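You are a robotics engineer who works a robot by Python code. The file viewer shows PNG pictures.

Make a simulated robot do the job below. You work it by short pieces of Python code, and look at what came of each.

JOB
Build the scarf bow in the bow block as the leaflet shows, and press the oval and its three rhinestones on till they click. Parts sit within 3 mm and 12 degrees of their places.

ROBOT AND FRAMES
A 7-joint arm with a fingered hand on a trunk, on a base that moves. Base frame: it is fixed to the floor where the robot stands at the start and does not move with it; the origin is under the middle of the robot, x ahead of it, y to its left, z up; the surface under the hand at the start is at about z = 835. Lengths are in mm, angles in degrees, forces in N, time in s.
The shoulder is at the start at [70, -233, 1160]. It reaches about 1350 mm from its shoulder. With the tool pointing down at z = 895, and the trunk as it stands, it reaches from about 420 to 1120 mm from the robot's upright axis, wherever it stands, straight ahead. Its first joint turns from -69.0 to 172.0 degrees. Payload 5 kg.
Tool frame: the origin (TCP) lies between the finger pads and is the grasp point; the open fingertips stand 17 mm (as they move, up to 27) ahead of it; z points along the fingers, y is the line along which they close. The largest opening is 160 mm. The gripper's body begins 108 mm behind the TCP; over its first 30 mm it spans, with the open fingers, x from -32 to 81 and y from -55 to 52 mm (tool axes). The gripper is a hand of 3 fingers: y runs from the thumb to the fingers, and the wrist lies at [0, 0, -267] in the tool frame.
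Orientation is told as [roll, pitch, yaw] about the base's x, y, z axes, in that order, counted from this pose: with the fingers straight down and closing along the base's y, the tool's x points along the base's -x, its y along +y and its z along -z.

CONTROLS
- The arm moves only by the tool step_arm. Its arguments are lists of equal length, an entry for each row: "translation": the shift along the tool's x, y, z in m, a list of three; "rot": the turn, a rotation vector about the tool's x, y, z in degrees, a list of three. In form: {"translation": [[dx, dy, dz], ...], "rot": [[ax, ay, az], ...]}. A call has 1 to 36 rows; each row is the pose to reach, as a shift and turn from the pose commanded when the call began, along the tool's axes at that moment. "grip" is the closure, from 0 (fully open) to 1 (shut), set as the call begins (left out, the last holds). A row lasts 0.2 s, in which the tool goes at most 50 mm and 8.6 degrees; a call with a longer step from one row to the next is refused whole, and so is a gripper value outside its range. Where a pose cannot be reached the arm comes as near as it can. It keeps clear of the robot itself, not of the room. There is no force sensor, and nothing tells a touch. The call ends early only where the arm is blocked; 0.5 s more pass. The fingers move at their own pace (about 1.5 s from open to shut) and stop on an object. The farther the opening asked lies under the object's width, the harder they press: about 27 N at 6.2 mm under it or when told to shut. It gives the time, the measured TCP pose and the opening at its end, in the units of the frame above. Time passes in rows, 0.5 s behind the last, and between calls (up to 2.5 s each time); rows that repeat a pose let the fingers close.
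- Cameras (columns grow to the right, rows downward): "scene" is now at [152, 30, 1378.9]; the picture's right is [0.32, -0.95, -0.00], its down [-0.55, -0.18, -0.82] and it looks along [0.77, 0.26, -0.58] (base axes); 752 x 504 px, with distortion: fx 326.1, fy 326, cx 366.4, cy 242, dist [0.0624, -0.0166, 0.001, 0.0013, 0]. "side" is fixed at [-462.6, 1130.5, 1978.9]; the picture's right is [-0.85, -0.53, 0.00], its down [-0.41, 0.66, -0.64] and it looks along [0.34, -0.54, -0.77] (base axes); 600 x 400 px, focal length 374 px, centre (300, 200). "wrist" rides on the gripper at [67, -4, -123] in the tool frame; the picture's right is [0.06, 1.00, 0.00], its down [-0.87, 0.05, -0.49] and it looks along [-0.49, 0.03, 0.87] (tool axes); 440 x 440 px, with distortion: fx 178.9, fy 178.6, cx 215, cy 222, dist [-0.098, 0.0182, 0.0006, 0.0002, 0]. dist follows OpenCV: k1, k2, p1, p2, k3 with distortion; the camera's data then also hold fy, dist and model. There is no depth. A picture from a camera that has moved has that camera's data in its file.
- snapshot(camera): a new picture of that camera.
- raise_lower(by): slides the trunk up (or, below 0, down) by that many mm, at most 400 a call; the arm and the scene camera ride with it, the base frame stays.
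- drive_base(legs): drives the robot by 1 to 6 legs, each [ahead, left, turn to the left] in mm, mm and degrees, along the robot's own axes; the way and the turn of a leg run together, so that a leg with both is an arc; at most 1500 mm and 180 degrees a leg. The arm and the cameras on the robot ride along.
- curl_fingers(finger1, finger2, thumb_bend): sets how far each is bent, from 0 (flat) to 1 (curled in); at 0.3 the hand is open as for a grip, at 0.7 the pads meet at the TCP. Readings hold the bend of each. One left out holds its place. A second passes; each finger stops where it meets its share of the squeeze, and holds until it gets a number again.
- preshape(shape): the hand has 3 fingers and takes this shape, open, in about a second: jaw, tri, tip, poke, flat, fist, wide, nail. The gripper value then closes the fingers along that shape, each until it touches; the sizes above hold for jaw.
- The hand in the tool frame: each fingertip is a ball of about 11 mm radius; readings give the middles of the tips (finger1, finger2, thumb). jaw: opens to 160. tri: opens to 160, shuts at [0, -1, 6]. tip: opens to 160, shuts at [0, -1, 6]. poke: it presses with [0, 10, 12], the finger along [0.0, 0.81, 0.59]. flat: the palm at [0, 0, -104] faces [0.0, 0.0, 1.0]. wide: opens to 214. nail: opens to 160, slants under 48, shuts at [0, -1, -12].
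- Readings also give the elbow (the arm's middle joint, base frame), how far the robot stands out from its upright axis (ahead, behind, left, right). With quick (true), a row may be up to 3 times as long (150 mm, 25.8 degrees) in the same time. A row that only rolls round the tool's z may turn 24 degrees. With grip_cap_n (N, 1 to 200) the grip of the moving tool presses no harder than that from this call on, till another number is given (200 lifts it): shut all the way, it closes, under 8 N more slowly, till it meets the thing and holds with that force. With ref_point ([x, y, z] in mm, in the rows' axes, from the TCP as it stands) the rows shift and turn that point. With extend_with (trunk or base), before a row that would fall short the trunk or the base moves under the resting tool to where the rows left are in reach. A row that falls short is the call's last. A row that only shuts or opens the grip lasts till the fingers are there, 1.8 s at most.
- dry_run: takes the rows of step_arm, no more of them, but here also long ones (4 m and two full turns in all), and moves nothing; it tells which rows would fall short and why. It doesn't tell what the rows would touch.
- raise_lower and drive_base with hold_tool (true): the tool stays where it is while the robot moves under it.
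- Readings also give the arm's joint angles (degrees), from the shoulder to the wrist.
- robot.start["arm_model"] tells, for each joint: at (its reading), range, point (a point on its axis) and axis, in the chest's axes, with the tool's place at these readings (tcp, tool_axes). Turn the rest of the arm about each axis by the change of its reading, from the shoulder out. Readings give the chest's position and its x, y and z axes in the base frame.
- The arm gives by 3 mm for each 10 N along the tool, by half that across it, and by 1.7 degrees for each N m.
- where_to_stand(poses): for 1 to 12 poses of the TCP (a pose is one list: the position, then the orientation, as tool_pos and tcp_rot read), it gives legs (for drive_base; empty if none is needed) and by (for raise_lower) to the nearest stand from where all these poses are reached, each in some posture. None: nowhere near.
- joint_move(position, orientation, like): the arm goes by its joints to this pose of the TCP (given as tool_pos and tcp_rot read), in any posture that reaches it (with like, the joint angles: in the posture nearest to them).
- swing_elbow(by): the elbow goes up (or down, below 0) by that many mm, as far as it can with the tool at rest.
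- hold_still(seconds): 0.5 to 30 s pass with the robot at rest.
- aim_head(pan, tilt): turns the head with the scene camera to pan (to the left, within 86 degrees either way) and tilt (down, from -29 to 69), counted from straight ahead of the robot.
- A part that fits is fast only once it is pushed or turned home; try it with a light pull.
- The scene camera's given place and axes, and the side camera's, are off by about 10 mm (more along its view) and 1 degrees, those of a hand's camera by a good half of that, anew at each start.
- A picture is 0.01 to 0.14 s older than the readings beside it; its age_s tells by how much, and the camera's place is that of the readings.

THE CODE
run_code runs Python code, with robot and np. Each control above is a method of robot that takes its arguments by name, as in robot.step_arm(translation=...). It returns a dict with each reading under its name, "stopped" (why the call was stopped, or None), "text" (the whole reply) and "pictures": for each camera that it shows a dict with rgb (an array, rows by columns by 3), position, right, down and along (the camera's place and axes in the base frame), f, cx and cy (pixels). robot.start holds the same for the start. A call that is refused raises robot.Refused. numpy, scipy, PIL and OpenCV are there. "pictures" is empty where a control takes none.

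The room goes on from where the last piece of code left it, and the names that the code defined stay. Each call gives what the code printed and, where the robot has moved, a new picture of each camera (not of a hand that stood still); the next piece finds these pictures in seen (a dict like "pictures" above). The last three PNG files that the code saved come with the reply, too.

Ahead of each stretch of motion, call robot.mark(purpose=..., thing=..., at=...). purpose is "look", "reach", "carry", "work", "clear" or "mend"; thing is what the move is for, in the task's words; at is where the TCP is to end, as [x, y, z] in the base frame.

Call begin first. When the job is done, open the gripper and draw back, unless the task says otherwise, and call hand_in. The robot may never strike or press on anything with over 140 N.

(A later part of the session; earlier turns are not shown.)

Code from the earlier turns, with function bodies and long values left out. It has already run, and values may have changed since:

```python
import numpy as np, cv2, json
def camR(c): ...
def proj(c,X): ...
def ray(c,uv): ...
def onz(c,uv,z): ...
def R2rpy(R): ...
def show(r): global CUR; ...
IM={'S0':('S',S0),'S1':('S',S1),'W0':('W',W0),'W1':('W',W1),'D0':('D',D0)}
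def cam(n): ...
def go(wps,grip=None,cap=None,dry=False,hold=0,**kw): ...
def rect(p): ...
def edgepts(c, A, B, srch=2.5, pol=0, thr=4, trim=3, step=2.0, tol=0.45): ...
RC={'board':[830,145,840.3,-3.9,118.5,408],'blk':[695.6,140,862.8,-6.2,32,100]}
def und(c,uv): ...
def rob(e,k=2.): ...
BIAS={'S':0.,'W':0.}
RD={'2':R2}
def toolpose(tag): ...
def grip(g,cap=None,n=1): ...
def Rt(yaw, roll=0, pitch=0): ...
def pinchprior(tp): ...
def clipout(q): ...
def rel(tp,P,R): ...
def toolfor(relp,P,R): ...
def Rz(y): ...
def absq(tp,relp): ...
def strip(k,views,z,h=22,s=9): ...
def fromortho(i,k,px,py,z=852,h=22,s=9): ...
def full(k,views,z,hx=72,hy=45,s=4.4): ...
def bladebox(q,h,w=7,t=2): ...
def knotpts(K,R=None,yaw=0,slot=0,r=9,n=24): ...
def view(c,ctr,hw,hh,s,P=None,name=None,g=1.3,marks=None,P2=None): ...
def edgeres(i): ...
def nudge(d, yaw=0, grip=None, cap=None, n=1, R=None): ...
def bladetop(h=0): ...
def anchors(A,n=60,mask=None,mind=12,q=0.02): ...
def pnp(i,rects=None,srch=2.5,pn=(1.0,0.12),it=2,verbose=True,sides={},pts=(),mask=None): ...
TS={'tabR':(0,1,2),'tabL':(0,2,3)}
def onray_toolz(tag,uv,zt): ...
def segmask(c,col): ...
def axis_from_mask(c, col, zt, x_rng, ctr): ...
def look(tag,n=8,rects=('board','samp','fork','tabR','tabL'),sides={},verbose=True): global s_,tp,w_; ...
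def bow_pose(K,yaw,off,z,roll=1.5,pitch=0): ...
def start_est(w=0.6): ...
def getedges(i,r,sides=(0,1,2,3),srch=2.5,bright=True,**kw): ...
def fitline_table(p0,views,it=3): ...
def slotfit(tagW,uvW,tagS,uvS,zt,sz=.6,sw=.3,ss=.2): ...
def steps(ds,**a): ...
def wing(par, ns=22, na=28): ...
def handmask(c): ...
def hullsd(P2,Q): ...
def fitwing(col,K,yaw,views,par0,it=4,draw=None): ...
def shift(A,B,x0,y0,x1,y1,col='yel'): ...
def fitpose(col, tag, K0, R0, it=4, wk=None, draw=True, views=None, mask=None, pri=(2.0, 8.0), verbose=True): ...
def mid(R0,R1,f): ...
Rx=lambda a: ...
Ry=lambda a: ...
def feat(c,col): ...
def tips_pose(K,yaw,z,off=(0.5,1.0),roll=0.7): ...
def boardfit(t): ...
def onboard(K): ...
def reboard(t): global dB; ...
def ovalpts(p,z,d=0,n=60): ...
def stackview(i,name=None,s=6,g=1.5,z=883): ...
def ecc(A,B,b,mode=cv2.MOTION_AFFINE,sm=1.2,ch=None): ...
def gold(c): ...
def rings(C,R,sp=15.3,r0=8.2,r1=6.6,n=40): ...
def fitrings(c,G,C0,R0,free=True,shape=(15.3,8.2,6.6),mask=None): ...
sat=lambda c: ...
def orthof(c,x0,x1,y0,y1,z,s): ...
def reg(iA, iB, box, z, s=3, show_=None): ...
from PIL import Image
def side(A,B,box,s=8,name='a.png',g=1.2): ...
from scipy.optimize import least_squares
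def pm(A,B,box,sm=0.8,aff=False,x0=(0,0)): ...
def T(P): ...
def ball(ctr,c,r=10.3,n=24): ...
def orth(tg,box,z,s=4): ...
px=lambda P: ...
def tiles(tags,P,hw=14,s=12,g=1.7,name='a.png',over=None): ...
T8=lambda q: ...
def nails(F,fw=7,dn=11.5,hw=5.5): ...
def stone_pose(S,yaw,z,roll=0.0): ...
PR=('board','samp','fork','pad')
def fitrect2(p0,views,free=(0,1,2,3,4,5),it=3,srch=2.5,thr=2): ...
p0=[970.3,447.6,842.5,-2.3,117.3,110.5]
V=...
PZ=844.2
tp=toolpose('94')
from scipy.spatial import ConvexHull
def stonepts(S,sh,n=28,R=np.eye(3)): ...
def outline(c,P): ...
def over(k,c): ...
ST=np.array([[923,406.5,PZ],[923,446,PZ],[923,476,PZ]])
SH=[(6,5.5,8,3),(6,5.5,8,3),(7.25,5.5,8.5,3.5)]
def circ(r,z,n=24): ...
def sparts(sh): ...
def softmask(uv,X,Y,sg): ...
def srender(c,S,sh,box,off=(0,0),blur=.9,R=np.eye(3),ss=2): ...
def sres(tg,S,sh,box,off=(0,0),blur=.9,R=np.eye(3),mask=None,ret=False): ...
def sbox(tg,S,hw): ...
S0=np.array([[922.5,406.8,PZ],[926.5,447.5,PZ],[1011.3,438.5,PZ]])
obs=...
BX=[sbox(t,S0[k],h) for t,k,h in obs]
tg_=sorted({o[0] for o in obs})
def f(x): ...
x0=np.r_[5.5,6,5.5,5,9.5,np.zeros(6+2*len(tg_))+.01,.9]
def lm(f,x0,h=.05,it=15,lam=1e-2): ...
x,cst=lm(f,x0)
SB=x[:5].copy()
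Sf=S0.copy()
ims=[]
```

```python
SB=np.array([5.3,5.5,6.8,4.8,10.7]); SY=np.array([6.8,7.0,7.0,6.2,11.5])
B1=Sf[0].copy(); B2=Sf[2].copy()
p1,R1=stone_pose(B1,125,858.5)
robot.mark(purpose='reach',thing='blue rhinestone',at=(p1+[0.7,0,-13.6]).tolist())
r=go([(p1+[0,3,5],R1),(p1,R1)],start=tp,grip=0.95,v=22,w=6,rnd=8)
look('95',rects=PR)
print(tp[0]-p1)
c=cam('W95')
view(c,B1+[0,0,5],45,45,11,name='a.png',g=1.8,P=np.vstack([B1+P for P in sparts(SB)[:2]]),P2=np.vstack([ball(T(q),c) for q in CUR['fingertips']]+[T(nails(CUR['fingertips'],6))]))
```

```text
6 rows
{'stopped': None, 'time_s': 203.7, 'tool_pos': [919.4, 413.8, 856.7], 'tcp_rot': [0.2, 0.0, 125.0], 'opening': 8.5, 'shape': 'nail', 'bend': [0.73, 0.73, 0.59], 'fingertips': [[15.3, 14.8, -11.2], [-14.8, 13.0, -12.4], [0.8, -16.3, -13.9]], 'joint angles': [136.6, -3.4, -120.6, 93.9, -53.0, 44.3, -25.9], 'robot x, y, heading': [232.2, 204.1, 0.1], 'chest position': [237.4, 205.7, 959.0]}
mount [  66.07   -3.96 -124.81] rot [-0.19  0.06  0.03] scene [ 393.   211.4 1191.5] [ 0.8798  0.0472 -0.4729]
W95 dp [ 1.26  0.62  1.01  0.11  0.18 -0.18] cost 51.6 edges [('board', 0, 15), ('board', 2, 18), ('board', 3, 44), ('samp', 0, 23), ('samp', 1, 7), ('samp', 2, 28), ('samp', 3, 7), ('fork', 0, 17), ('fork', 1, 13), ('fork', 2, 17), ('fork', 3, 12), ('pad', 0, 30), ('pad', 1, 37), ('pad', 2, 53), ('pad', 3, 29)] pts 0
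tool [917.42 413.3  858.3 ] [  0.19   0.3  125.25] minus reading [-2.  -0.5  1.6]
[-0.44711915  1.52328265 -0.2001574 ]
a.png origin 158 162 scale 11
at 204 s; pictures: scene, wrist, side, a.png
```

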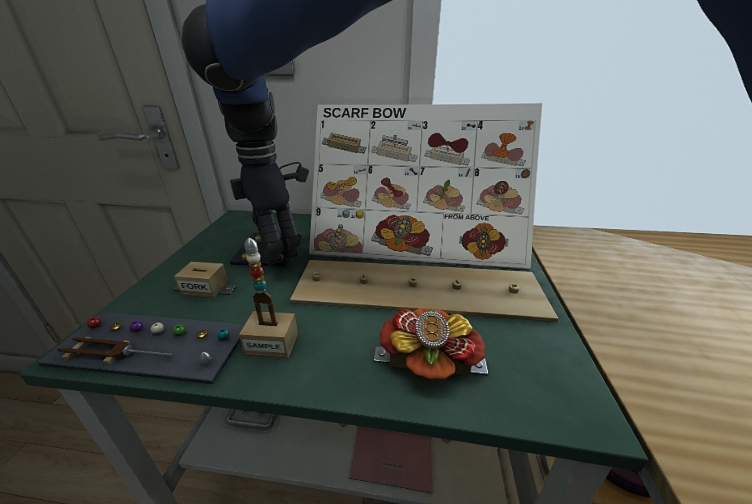

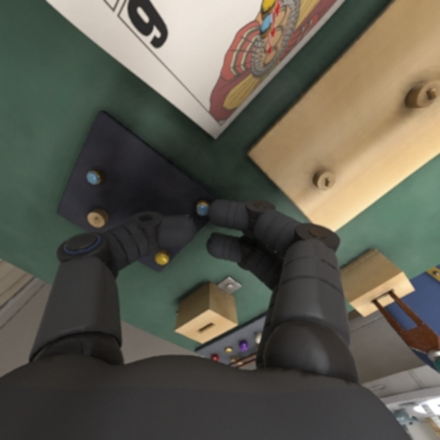

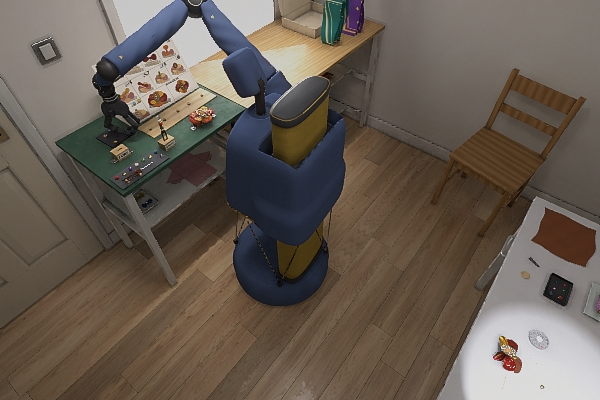

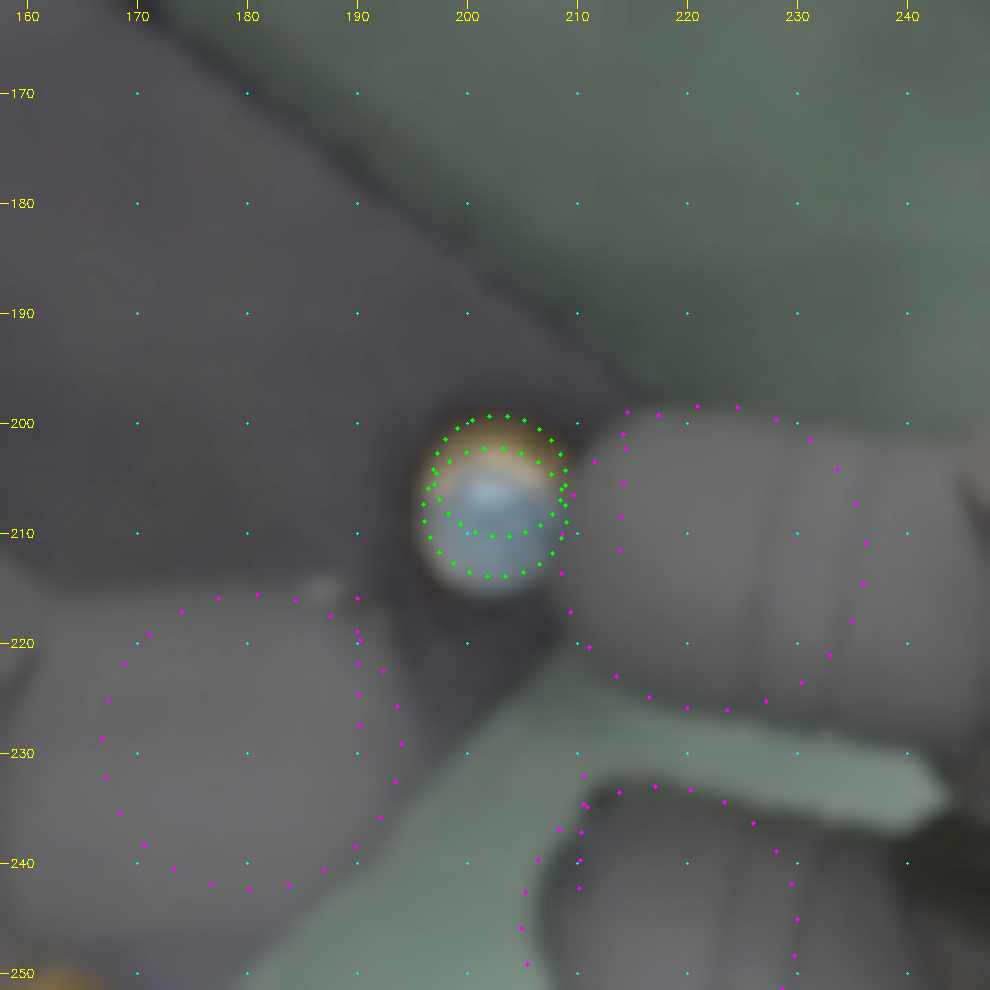

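```python
def fitstone(tg,S,sh,hw=9,R=np.eye(3),maskballs=True,blur=1.0,axes=None,name=None):
    c=cam(tg); b=sbox(tg,S,hw); mk=np.ones((b[3]-b[1],b[2]-b[0]))
    if maskballs and tg[0]=='W':
        p,Rr=toolpose(tg[1:]); Y,X=np.mgrid[b[1]:b[3],b[0]:b[2]]
        for q in (RD[tg[1:]]['fingertips'] if maskballs is True else maskballs):
            mk*=1-softmask(proj(c,ball(p+Rr@np.array(q,float),c,r=11.8)),X,Y,1.)
    ax=np.eye(3)[:2] if axes is None else np.array(axes)
    x,cst=lm(lambda x:sres(tg,S+x@ax,sh,b,(0,0),blur,R,mk),np.zeros(len(ax))+.01)
    if name:
        I,Mo=sres(tg,S+x@ax,sh,b,(0,0),blur,R,mk,ret=True)
        Image.fromarray(np.hstack([cv2.resize((255*np.clip(q,0,1)**(1/3.)).astype(np.uint8),(300,300),interpolation=cv2.INTER_CUBIC) for q in(I,Mo,I*mk[...,None])])).save(name)
    return S+x@ax,cst
S,cst=fitstone('W95',B1,SB,name='b.png'); print(S,cst, tp[1].T@(S-tp[0]))
SOFF=np.array([7.8,-0.6,0.])
pg=S-tp[1]@np.array([SOFF[0],SOFF[1],1.7]); pg[2]=845.9; d=pg-tp[0]; print(d)
d[:2]*=0.75
r=steps([d*[.6,.6,.15],d*[1,1,.45],d*[1,1,.8],d*[1,1,.97]])
look('96',rects=PR)
S2,cst=fitstone('W96',S,SB); print(S2,cst,'in tool',tp[1].T@(S2-tp[0]))
c=cam('W96')
view(c,B1+[0,0,5],35,35,14,name='a.png',g=1.8,P=np.vstack([S2+P for P in sparts(SB)[:2]]),P2=np.vstack([ball(T(q),c) for q in CUR['fingertips']]+[T(nails(CUR['fingertips'],7))]))
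```

```text
[922.3897707 407.5221627 844.2      ] 2.3679364638423275 [ 7.51493693 -0.77264828 14.13645862]
[ -0.01963987   0.25638039 -12.3998426 ]
{'stopped': None, 'time_s': 204.7, 'tool_pos': [920.2, 411.7, 845.0], 'tcp_rot': [0.2, 0.1, 125.0], 'opening': 8.5, 'shape': 'nail', 'bend': [0.73, 0.73, 0.59], 'fingertips': [[15.3, 14.8, -11.2], [-14.8, 13.0, -12.4], [0.8, -16.3, -13.9]], 'joint angles': [135.8, -3.4, -120.7, 94.3, -52.8, 43.2, -25.6], 'robot x, y, heading': [232.1, 204.1, 0.1], 'chest position': [237.4, 205.5, 959.0]}
mount [  65.2    -4.85 -124.9 ] rot [-0.04 -0.04 -0.02] scene [ 393.   211.1 1191.5] [ 0.8798  0.0473 -0.4729]
W96 dp [ 1.52  0.79  1.13  0.2   0.07 -0.19] cost 57.6 edges [('board', 0, 13), ('board', 2, 17), ('board', 3, 40), ('samp', 0, 23), ('samp', 1, 7), ('samp', 2, 29), ('samp', 3, 7), ('fork', 0, 17), ('fork', 1, 13), ('fork', 2, 18), ('fork', 3, 12), ('pad', 0, 35), ('pad', 1, 35), ('pad', 2, 56), ('pad', 3, 30)] pts 0
tool [918.07 412.55 846.74] [  0.19   0.34 125.2 ] minus reading [-2.1  0.9  1.7]
[921.91665729 406.73432866 844.2       ] 2.240571030692294 in tool [6.95669964 0.20345532 2.58280503]
a.png origin 167 179 scale 14
at 205 s; pictures: scene, wrist, side, b.png, a.png
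```

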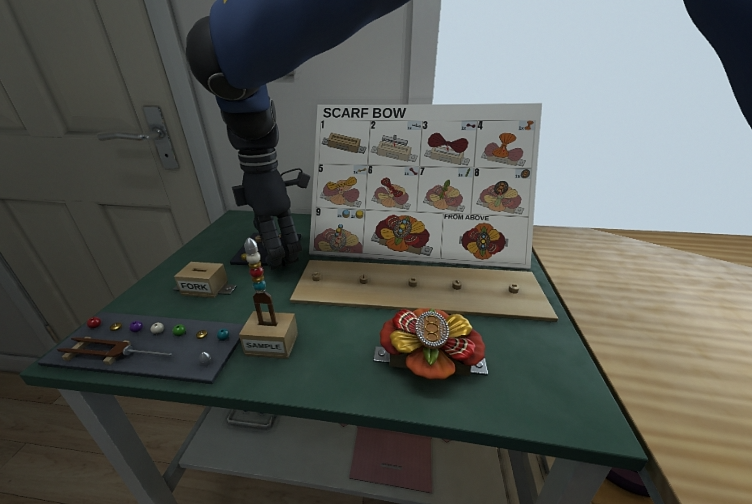

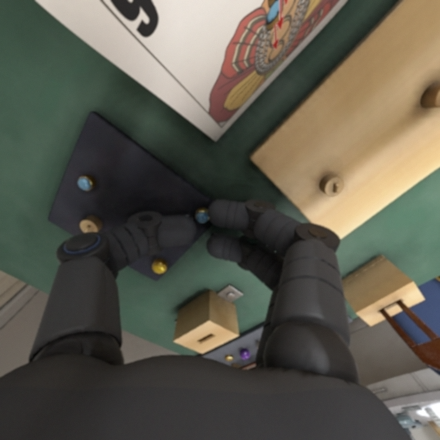

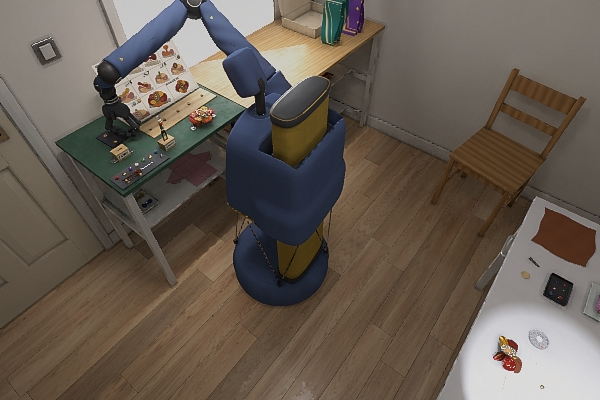

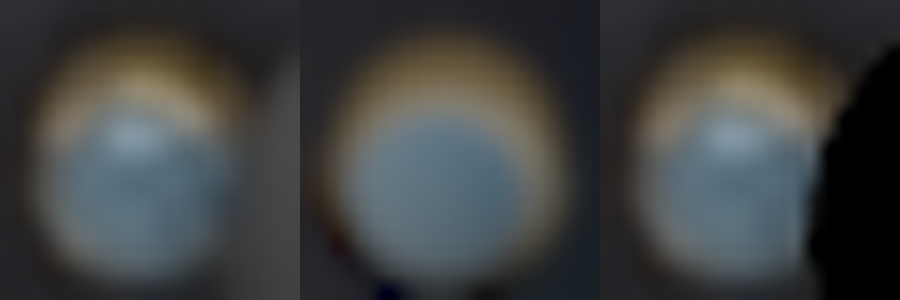

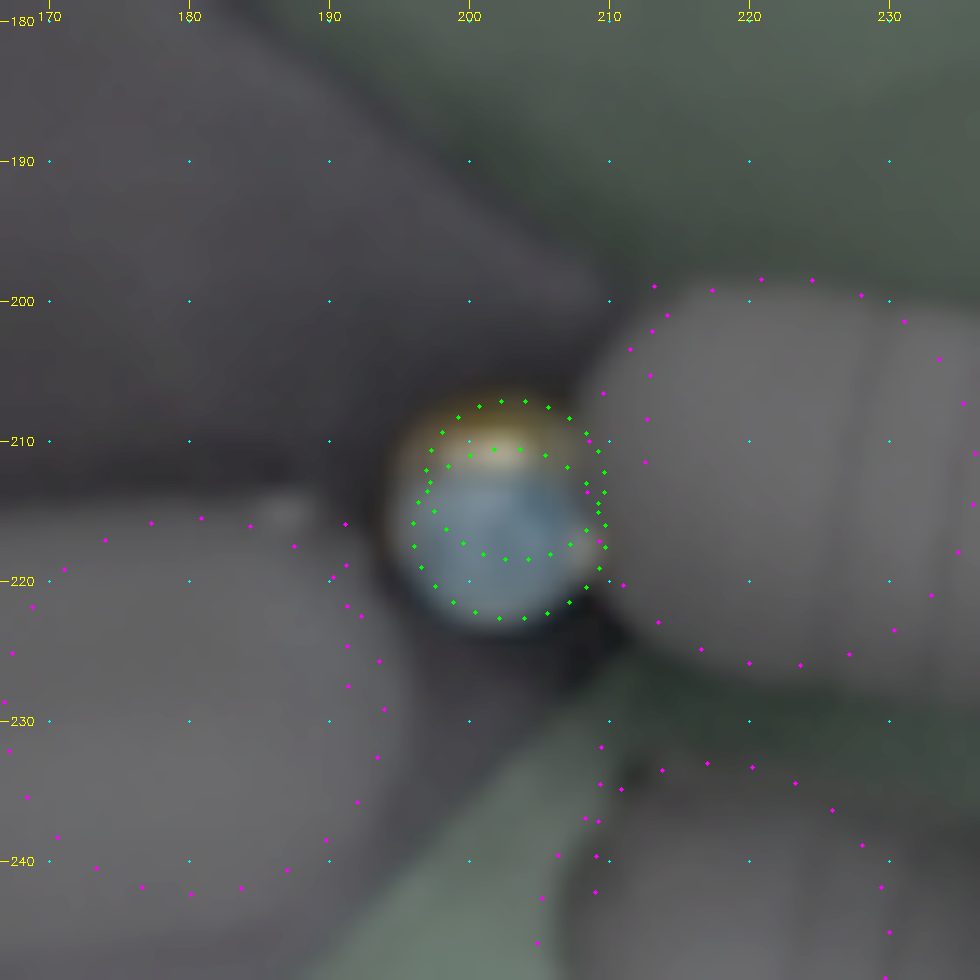

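```python
r=steps([tp[1]@[-0.6,0.1,0.9]])
r=grip(1.0,3)
look('97',rects=PR,n=2)
c=cam('W97')
view(c,B1+[0,0,5],35,35,14,name='a.png',g=1.8,P=np.vstack([S2+P for P in sparts(SB)[:2]]),P2=np.vstack([ball(T(q),c) for q in CUR['fingertips']]+[T(nails(CUR['fingertips'],7))]))
```

```text
{'stopped': None, 'time_s': 205.1, 'tool_pos': [917.9, 412.7, 844.4], 'tcp_rot': [0.2, 0.1, 125.0], 'opening': 8.5, 'shape': 'nail', 'bend': [0.73, 0.73, 0.59], 'fingertips': [[15.3, 14.8, -11.2], [-14.8, 13.0, -12.4], [0.8, -16.3, -13.9]], 'joint angles': [135.7, -3.4, -120.7, 94.4, -52.8, 43.1, -25.4], 'robot x, y, heading': [232.1, 204.1, 0.1], 'chest position': [237.5, 205.5, 959.0]}
{'stopped': None, 'time_s': 206.0, 'tool_pos': [918.0, 412.6, 844.7], 'tcp_rot': [0.2, 0.1, 125.0], 'opening': 0.1, 'shape': 'nail', 'bend': [0.75, 0.75, 0.85], 'fingertips': [[15.1, 8.8, -11.8], [-14.4, 7.3, -11.6], [0.2, -11.1, -13.9]], 'joint angles': [135.7, -3.4, -120.7, 94.4, -52.8, 43.1, -25.4], 'robot x, y, heading': [232.1, 204.1, 0.1], 'chest position': [237.4, 205.5, 959.0]}
mount [  68.24   -4.31 -123.3 ] rot [-0.08 -0.01 -0.1 ] scene [ 392.9  211.1 1191.5] [ 0.8798  0.0473 -0.4729]
W97 dp [ 0.39  2.6   0.84  0.12  0.08 -0.25] cost 62.5 edges [('board', 0, 15), ('board', 2, 17), ('board', 3, 42), ('samp', 0, 25), ('samp', 1, 7), ('samp', 2, 30), ('samp', 3, 7), ('fork', 0, 17), ('fork', 1, 13), ('fork', 2, 18), ('fork', 3, 13), ('pad', 0, 23), ('pad', 1, 35), ('pad', 2, 56), ('pad', 3, 31)] pts 0
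tool [917.14 412.58 846.02] [  0.19   0.3  125.17] minus reading [-0.9 -0.   1.3]
a.png origin 166 179 scale 14
at 206 s; pictures: scene, wrist, side, a.png
```

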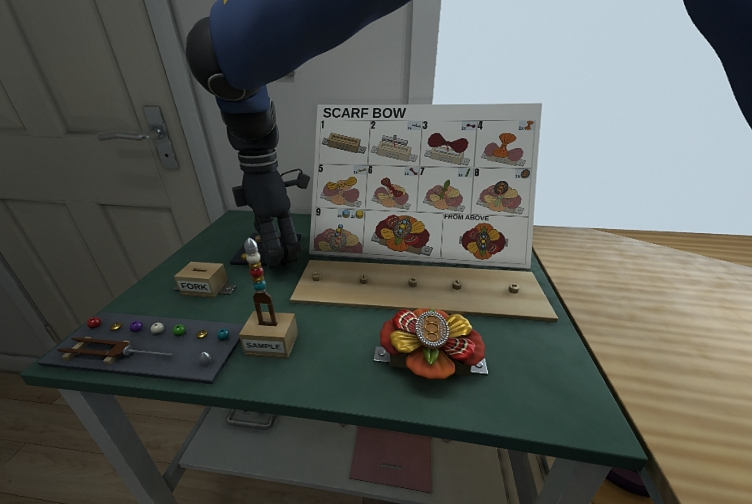

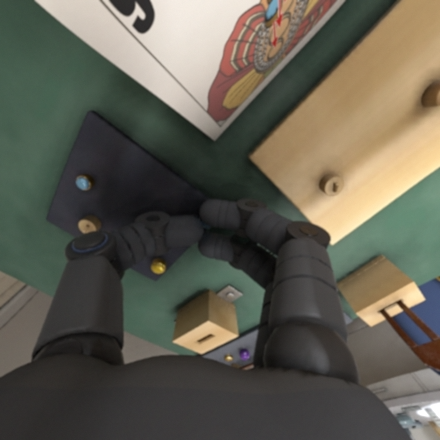

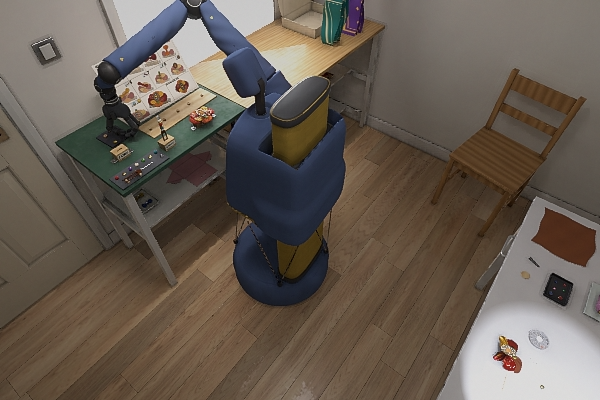

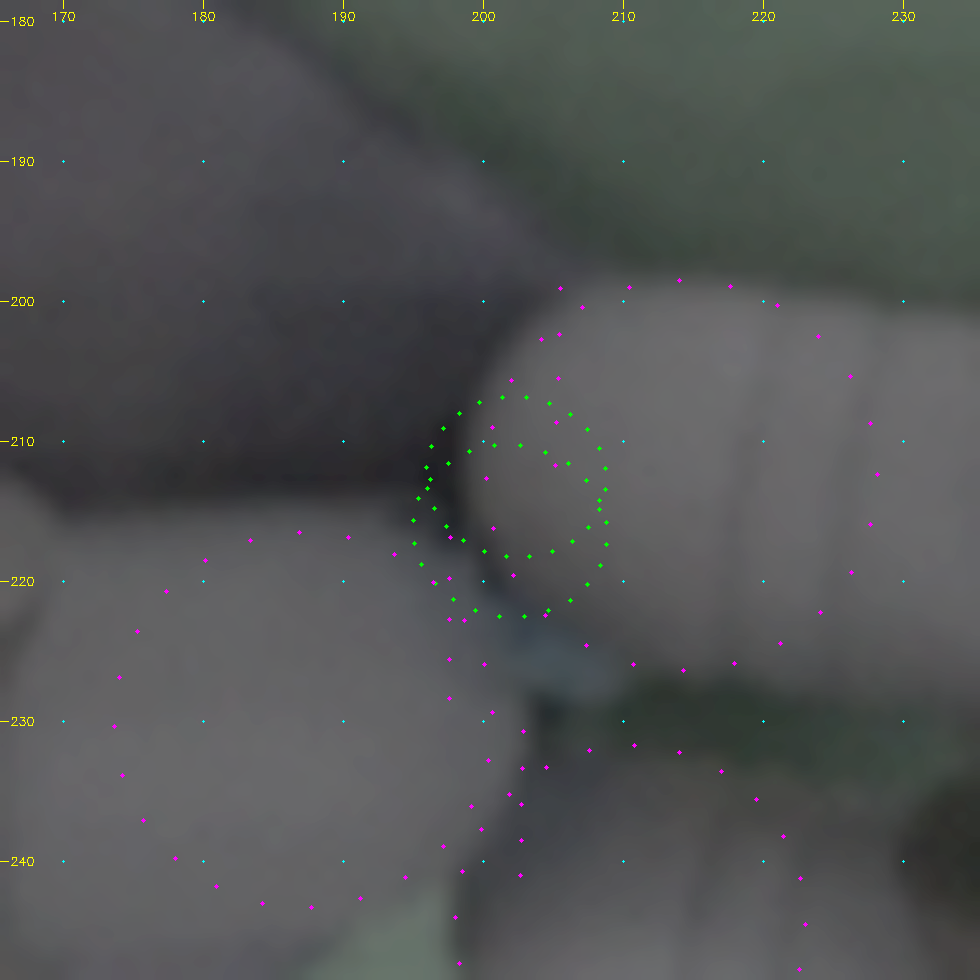

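```python
look('98',rects=PR,n=6)
c=cam('W98')
f=IM['W98'][1]['f32'][195:250,178:233]
im=np.clip((f-8)/90,0,1)**(1/1.4); Image.fromarray(cv2.resize((im*255).astype(np.uint8),None,fx=18,fy=18,interpolation=cv2.INTER_CUBIC)).save('a.png')
ims=[]
for tg in('S94','S96','S98'):
    f=IM[tg][1]['f32'][228:272,250:304]; ims.append(cv2.resize((255*np.clip(f/130,0,1)**(1/1.6)).astype(np.uint8),None,fx=9,fy=9,interpolation=cv2.INTER_CUBIC))
Image.fromarray(np.hstack(ims)).save('b.png')
for zt in(-9,-7,-5): print(zt,onray_toolz('98',np.array([205.,225.]),zt))
```

```text
mount [  68.24   -4.31 -123.3 ] rot [-0.08 -0.01 -0.1 ] scene [ 392.9  211.1 1191.5] [ 0.8798  0.0473 -0.4729]
W98 dp [ 0.39  2.57  0.84  0.12  0.08 -0.25] cost 62.7 edges [('board', 0, 15), ('board', 2, 17), ('board', 3, 41), ('samp', 0, 25), ('samp', 1, 7), ('samp', 2, 30), ('samp', 3, 7), ('fork', 0, 17), ('fork', 1, 13), ('fork', 2, 18), ('fork', 3, 13), ('pad', 0, 24), ('pad', 1, 36), ('pad', 2, 56), ('pad', 3, 31)] pts 0
tool [917.15 412.57 846.01] [  0.19   0.29 125.17] minus reading [-0.8 -0.   1.3]
-9 [ 2.28074714  2.24749557 -9.        ]
-7 [ 1.07402051  2.19135257 -7.        ]
-5 [-0.13270612  2.13520956 -5.        ]
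at 206 s; pictures: a.png, b.png
```

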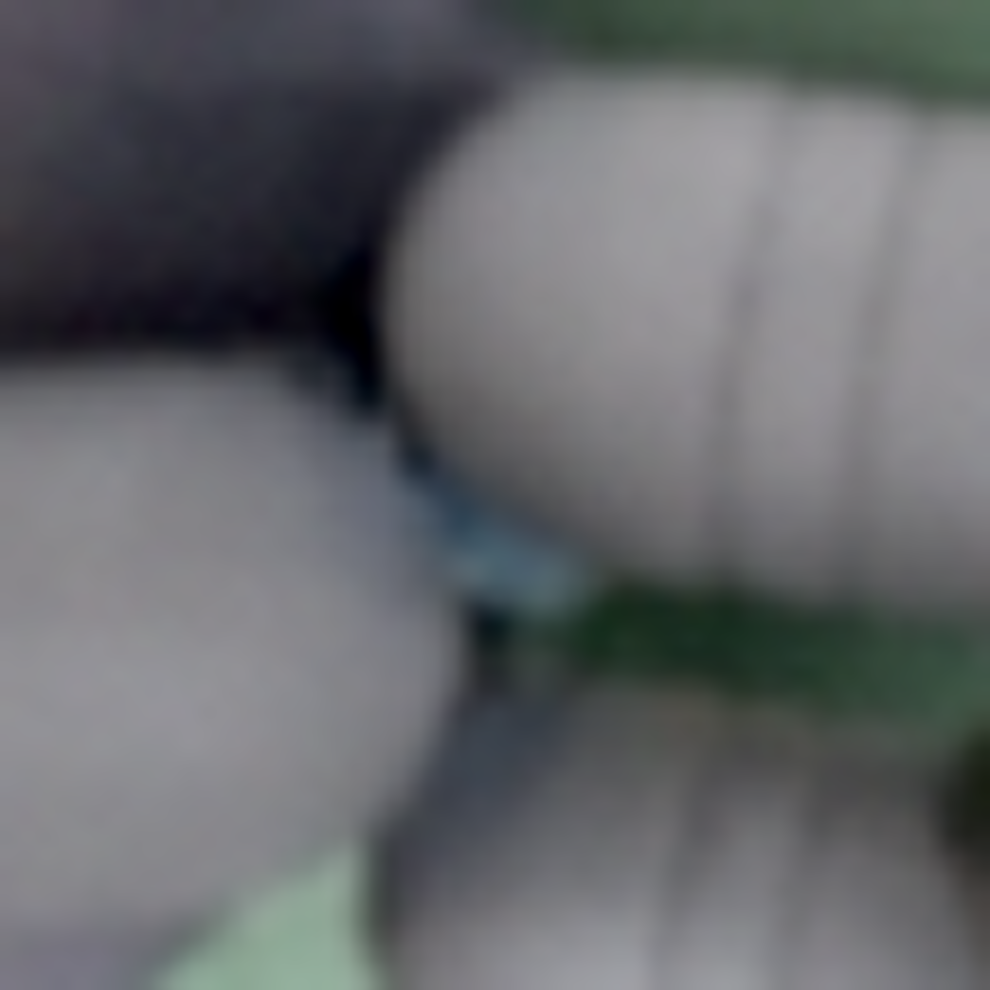

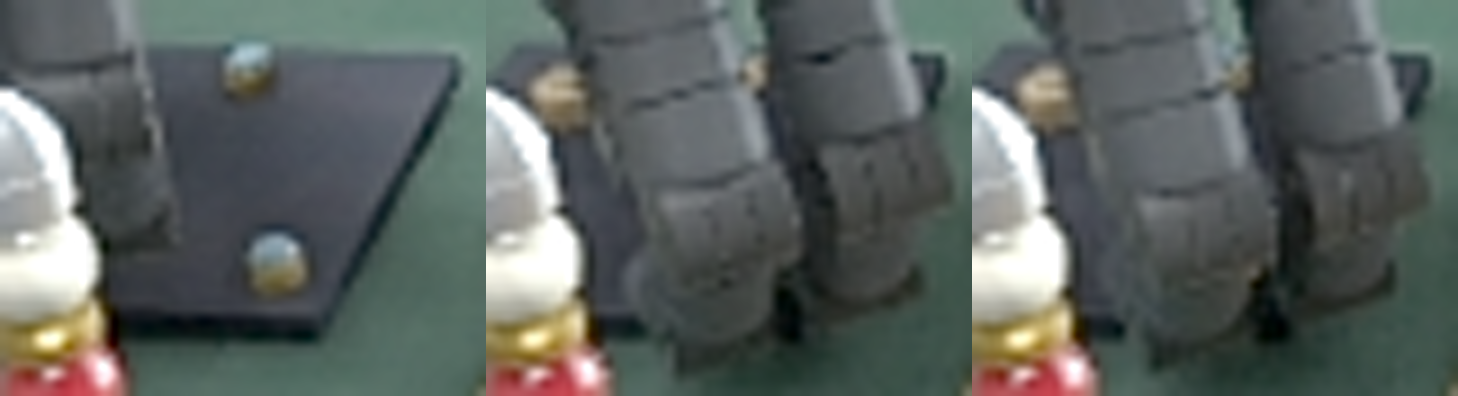

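```python
robot.mark(purpose='carry',thing='blue rhinestone',at=[708,151,897])
r=steps([[0,0,1.2],[0,0,3.2]])
look('99',rects=PR,n=6)
ims=[]
for tg in('W98','W99'):
    f=IM[tg][1]['f32'][200:245,183:228]
    ims.append(cv2.resize((np.clip((f-8)/90,0,1)**(1/1.4)*255).astype(np.uint8),None,fx=16,fy=16,interpolation=cv2.INTER_CUBIC))
Image.fromarray(np.hstack(ims)).save('a.png')
ims=[]
for tg in('S98','S99'):
    f=IM[tg][1]['f32'][235:272,256:298]; ims.append(cv2.resize((255*np.clip(f/110,0,1)**(1/1.6)).astype(np.uint8),None,fx=16,fy=16,interpolation=cv2.INTER_CUBIC))
Image.fromarray(np.hstack(ims)).save('b.png')
```

```text
{'stopped': None, 'time_s': 206.8, 'tool_pos': [919.1, 413.4, 847.8], 'tcp_rot': [0.2, 0.0, 125.0], 'opening': 0.1, 'shape': 'nail', 'bend': [0.75, 0.76, 0.85], 'fingertips': [[15.0, 7.9, -12.1], [-15.6, 6.8, -12.2], [0.2, -8.6, -14.7]], 'joint angles': [135.9, -3.4, -120.6, 94.2, -52.9, 43.4, -25.6], 'robot x, y, heading': [232.1, 204.1, 0.1], 'chest position': [237.4, 205.5, 959.0]}
mount [  65.68   -3.75 -124.11] rot [-0.17  0.04 -0.06] scene [ 392.9  211.1 1191.5] [ 0.8799  0.0473 -0.4729]
W99 dp [ 0.75  0.71  0.18  0.15  0.15 -0.21] cost 53.3 edges [('board', 0, 16), ('board', 2, 17), ('board', 3, 42), ('samp', 0, 23), ('samp', 1, 7), ('samp', 2, 29), ('samp', 3, 7), ('fork', 0, 17), ('fork', 1, 13), ('fork', 2, 17), ('fork', 3, 12), ('pad', 0, 23), ('pad', 1, 38), ('pad', 2, 55), ('pad', 3, 30)] pts 0
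tool [917.37 413.17 849.46] [  0.2    0.31 125.19] minus reading [-1.7 -0.2  1.7]
at 207 s; pictures: scene, wrist, side, a.png, b.png
```

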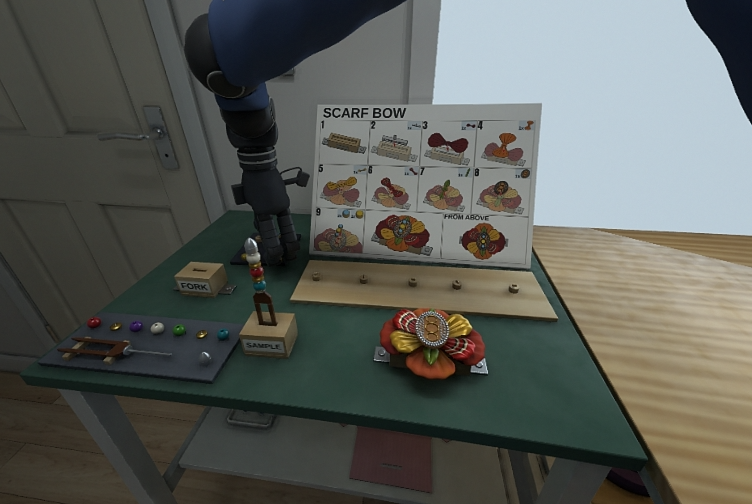

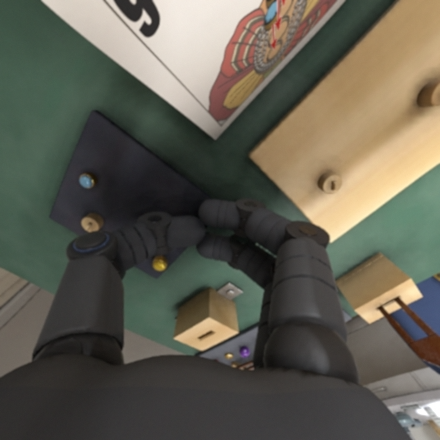

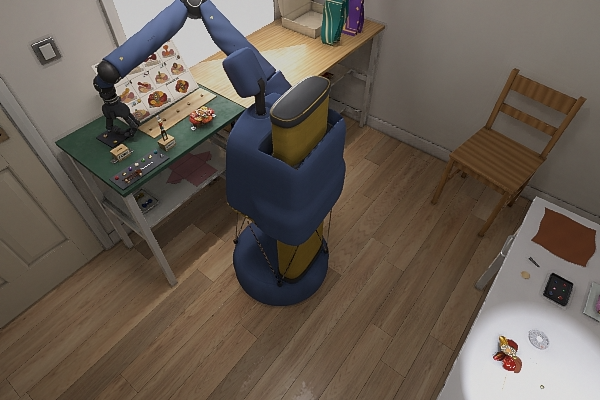

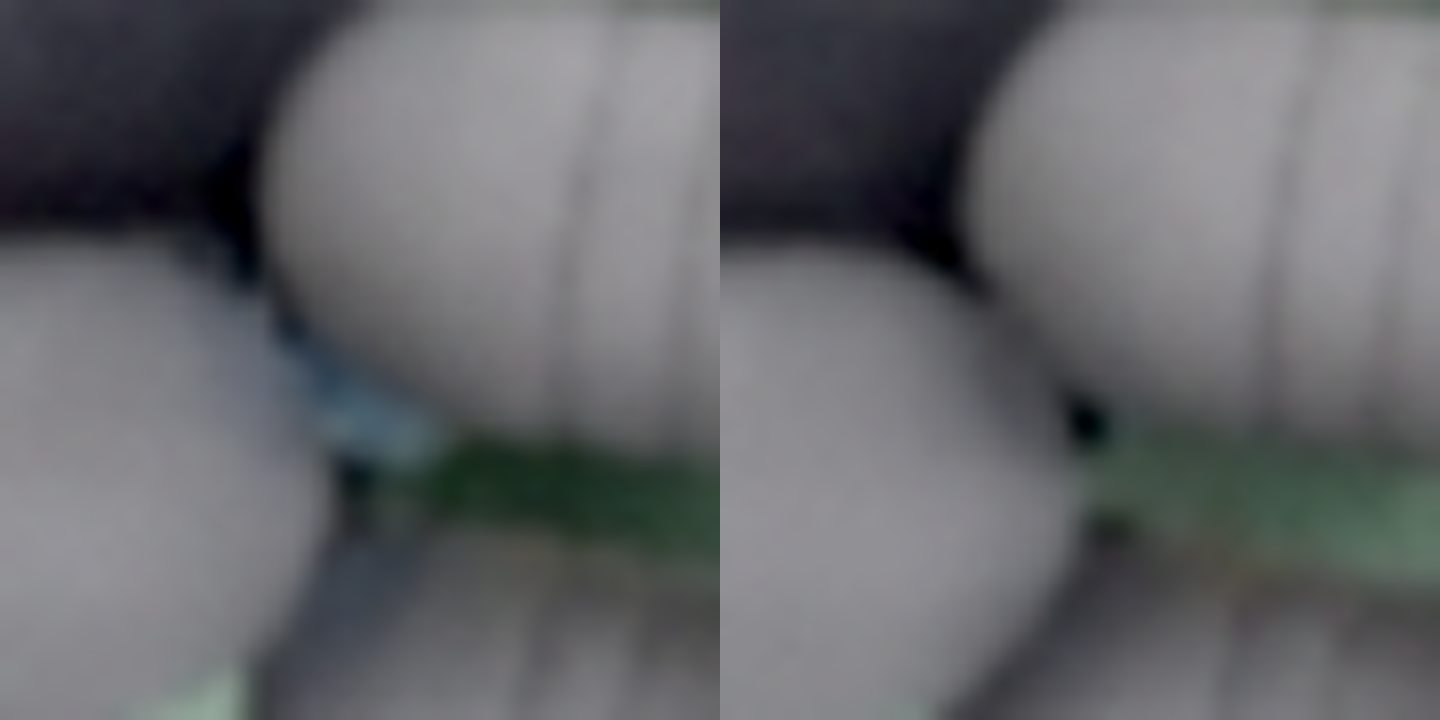

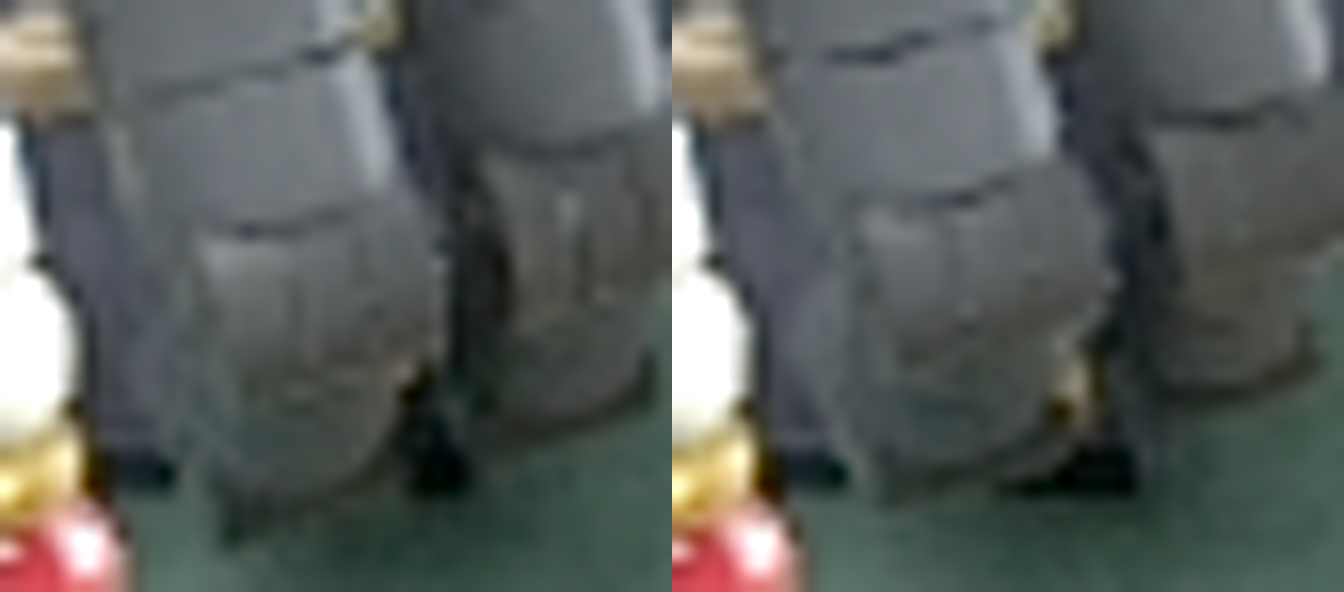

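```python
robot.mark(purpose='mend',thing='blue rhinestone',at=[910,412,844])
r=grip(0.91,10)
look('100',rects=PR,n=6)
c=cam('W100')
S=onz(c,np.array([205.,221.]),PZ+8); S[2]=PZ
view(c,S+[0,0,5],35,35,14,name='a.png',g=1.8,P2=np.vstack([ball(T(q),c) for q in CUR['fingertips']]+[T(nails(CUR['fingertips'],7))]))
view(cam('S100'),S,22,20,22,name='b.png',g=2.2)
```

```text
{'stopped': None, 'time_s': 207.8, 'tool_pos': [919.1, 413.4, 847.8], 'tcp_rot': [0.2, 0.1, 125.0], 'opening': 12.9, 'shape': 'nail', 'bend': [0.71, 0.71, 0.57], 'fingertips': [[14.2, 18.4, -10.7], [-15.0, 17.5, -11.8], [-0.7, -18.8, -12.2]], 'joint angles': [135.9, -3.4, -120.6, 94.2, -52.9, 43.4, -25.6], 'robot x, y, heading': [232.1, 204.1, 0.1], 'chest position': [237.4, 205.5, 959.0]}
mount [  65.95   -3.83 -124.  ] rot [-0.07  0.05 -0.06] scene [ 392.9  211.1 1191.5] [ 0.8798  0.0473 -0.4729]
W100 dp [ 0.78  0.7   0.19  0.15  0.16 -0.21] cost 54.3 edges [('board', 0, 14), ('board', 2, 17), ('board', 3, 42), ('samp', 0, 24), ('samp', 1, 7), ('samp', 2, 29), ('samp', 3, 7), ('fork', 0, 17), ('fork', 1, 13), ('fork', 2, 17), ('fork', 3, 12), ('pad', 0, 33), ('pad', 1, 37), ('pad', 2, 55), ('pad', 3, 30)] pts 0
tool [917.46 413.13 849.42] [  0.2    0.32 125.18] minus reading [-1.6 -0.3  1.6]
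a.png origin 170 184 scale 14
b.png origin 256 241 scale 22
at 208 s; pictures: scene, wrist, side, a.png, b.png
```

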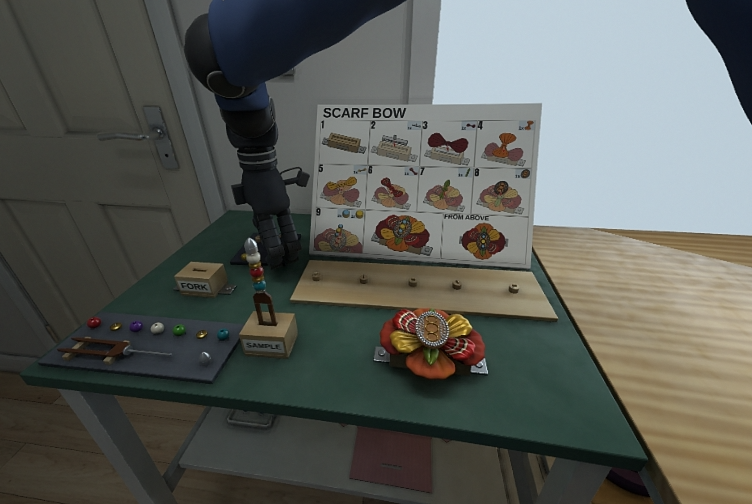

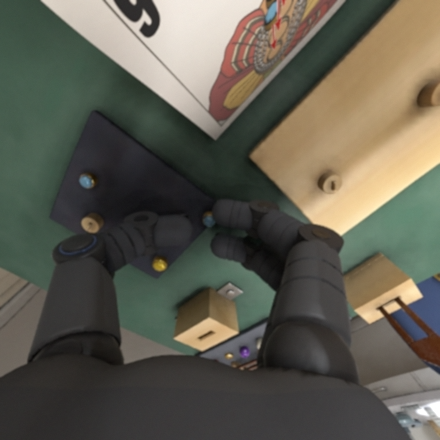

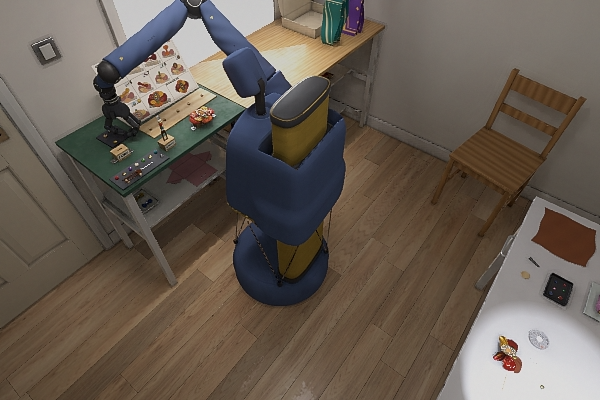

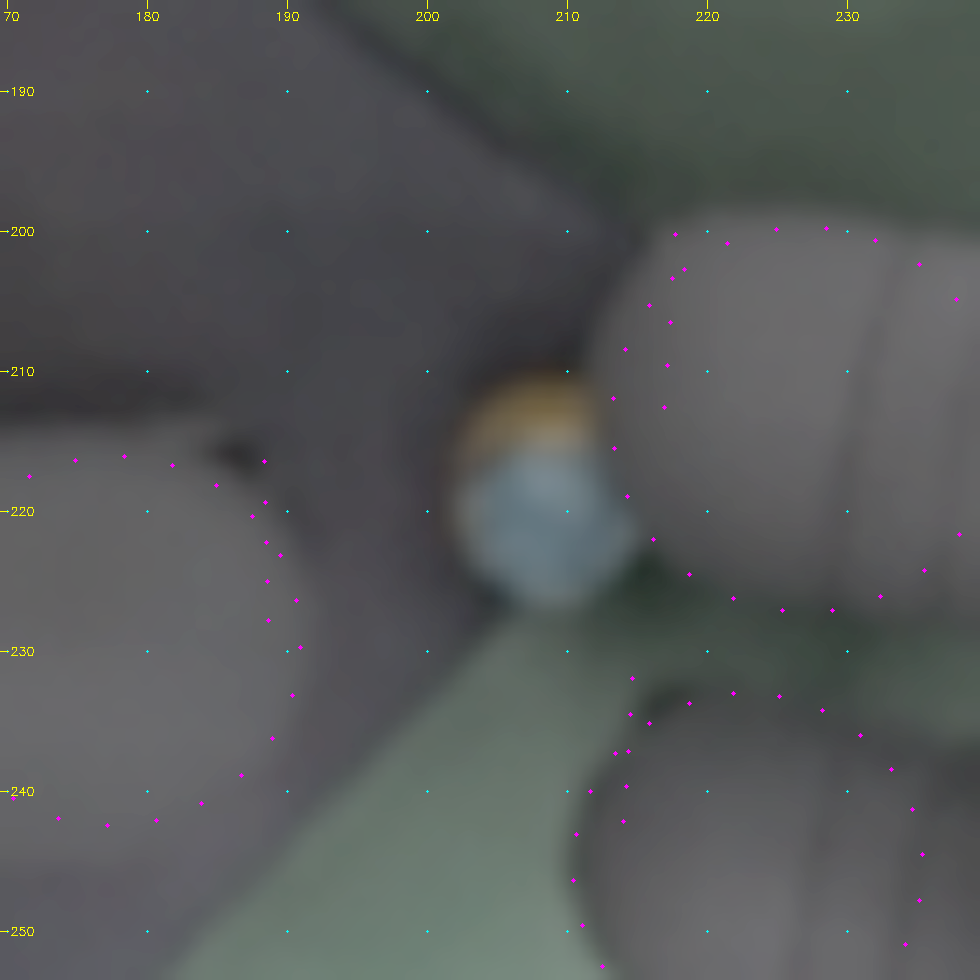

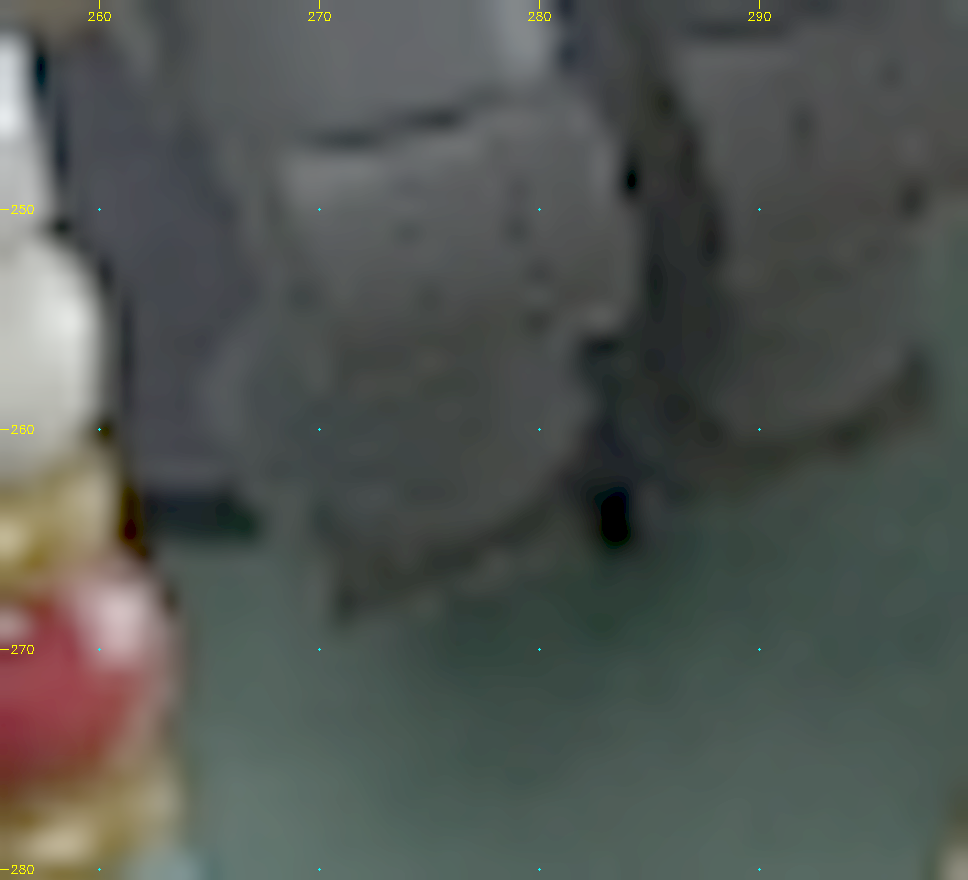

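```python
S,cst=fitstone('W100',S,SB); print('B1',S,tp[1].T@(S-tp[0])); B1=S.copy()
for tg in('W94','W95','W96','W100'):
    S,cst=fitstone(tg,B2,SB,maskballs=False); print(tg,S,cst)
B2=S.copy()
Ye=np.array([924.5,476.5,PZ])
for tg in('W95','W96','W100'):
    S,cst=fitstone(tg,Ye,SY,maskballs=False,hw=9); print('Y',tg,S,cst)
Ye=S.copy()
SOFF=np.array([7.3,-0.9,0.])
p1,R1=stone_pose(B2,135,858.5,roll=3.0)
print('thumb lower?',(R1@[0,-13,0])[2])
robot.mark(purpose='reach',thing='blue rhinestone',at=(p1+[1,0,-15]).tolist())
wps=[(tp[0]+[3,1,15],Rt(125.5,0.5)),(p1+[-25,-8,12],Rt(133,2.5)),(p1,R1)]
go(wps,start=tp,dry=True,v=24,rnd=10)
```

```text
B1 [913.43322658 408.3320984  844.2       ] [1.5692459  6.04040918 5.25418569]
W94 [1009.23317969  437.28583755  844.2       ] 4.026252238869069
W95 [1009.16106449  438.04871443  844.2       ] 3.3794831794447235
W96 [1008.98861201  438.12874467  844.2       ] 5.107603486174118
W100 [1009.1228906   437.93162444  844.2       ] 5.232564657435146
Y W95 [923.41433761 476.71992664 844.2       ] 3.802555884295374
Y W96 [923.37813577 476.46708709 844.2       ] 4.990998973178887
Y W100 [923.74398141 476.50548367 844.2       ] 4.162917562783548
thumb lower? -0.6803674311582698
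7 rows: every row is in reach
fingertips at the last pose, as now bent (base frame): [[1003.0, 420.0, 868.0], [982.0, 441.0, 870.0], [1019.0, 456.0, 869.0]]
at 208 s; pictures: scene, wrist, side
```

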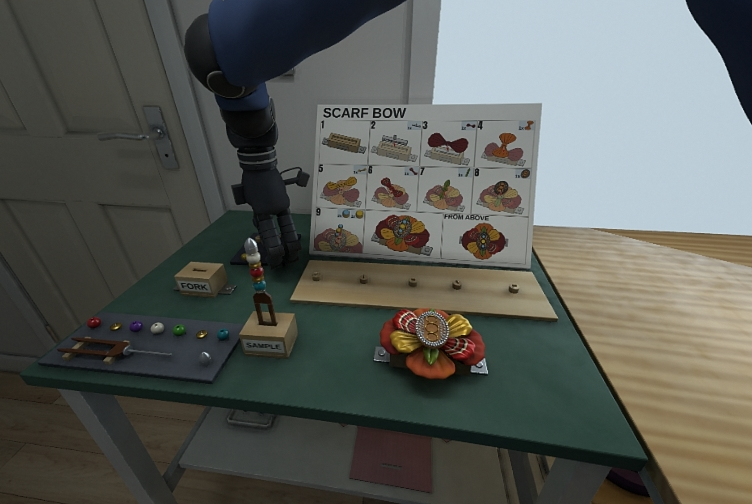

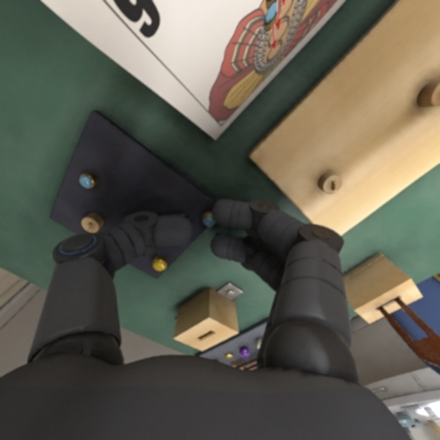

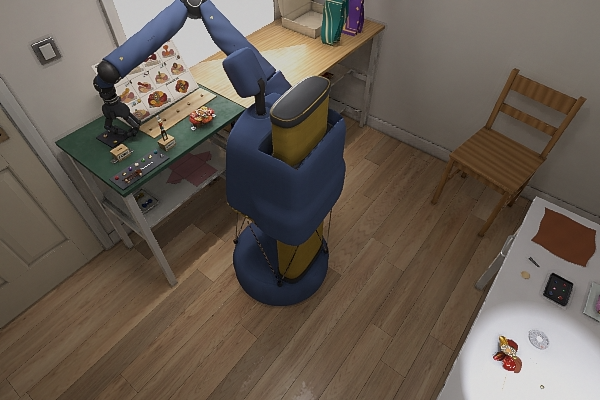

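```python
def plane_of(c,uvs):
    d=ray(c,np.array(uvs,float)); n=np.cross(d[0],d[1]); n/=np.linalg.norm(n); return n,n@c['position']
nS,dS=plane_of(cam('S100'),[(316.5,104.5),(307.7,253)]); nW,dW=plane_of(cam('W100'),[(220,139),(38,0)])
for z in(840,900,960,1000,1040):
    xy=np.linalg.solve([nS[:2],nW[:2]],[dS-nS[2]*z,dW-nW[2]*z]); print(z,np.round(xy))
Image.fromarray(np.hstack([IM[t][1]['rgb'][0:180,0:300] for t in('W94','W100')])).resize((1500,450)).save('a.png')
view(cam('S94'),[950,400,960],70,70,7,name='b.png',g=1.8)
```

```text
840 [924. 354.]
900 [976. 353.]
960 [1029.  353.]
1000 [1064.  352.]
1040 [1098.  352.]
b.png origin 209 128 scale 7
at 208 s; pictures: a.png, b.png
```

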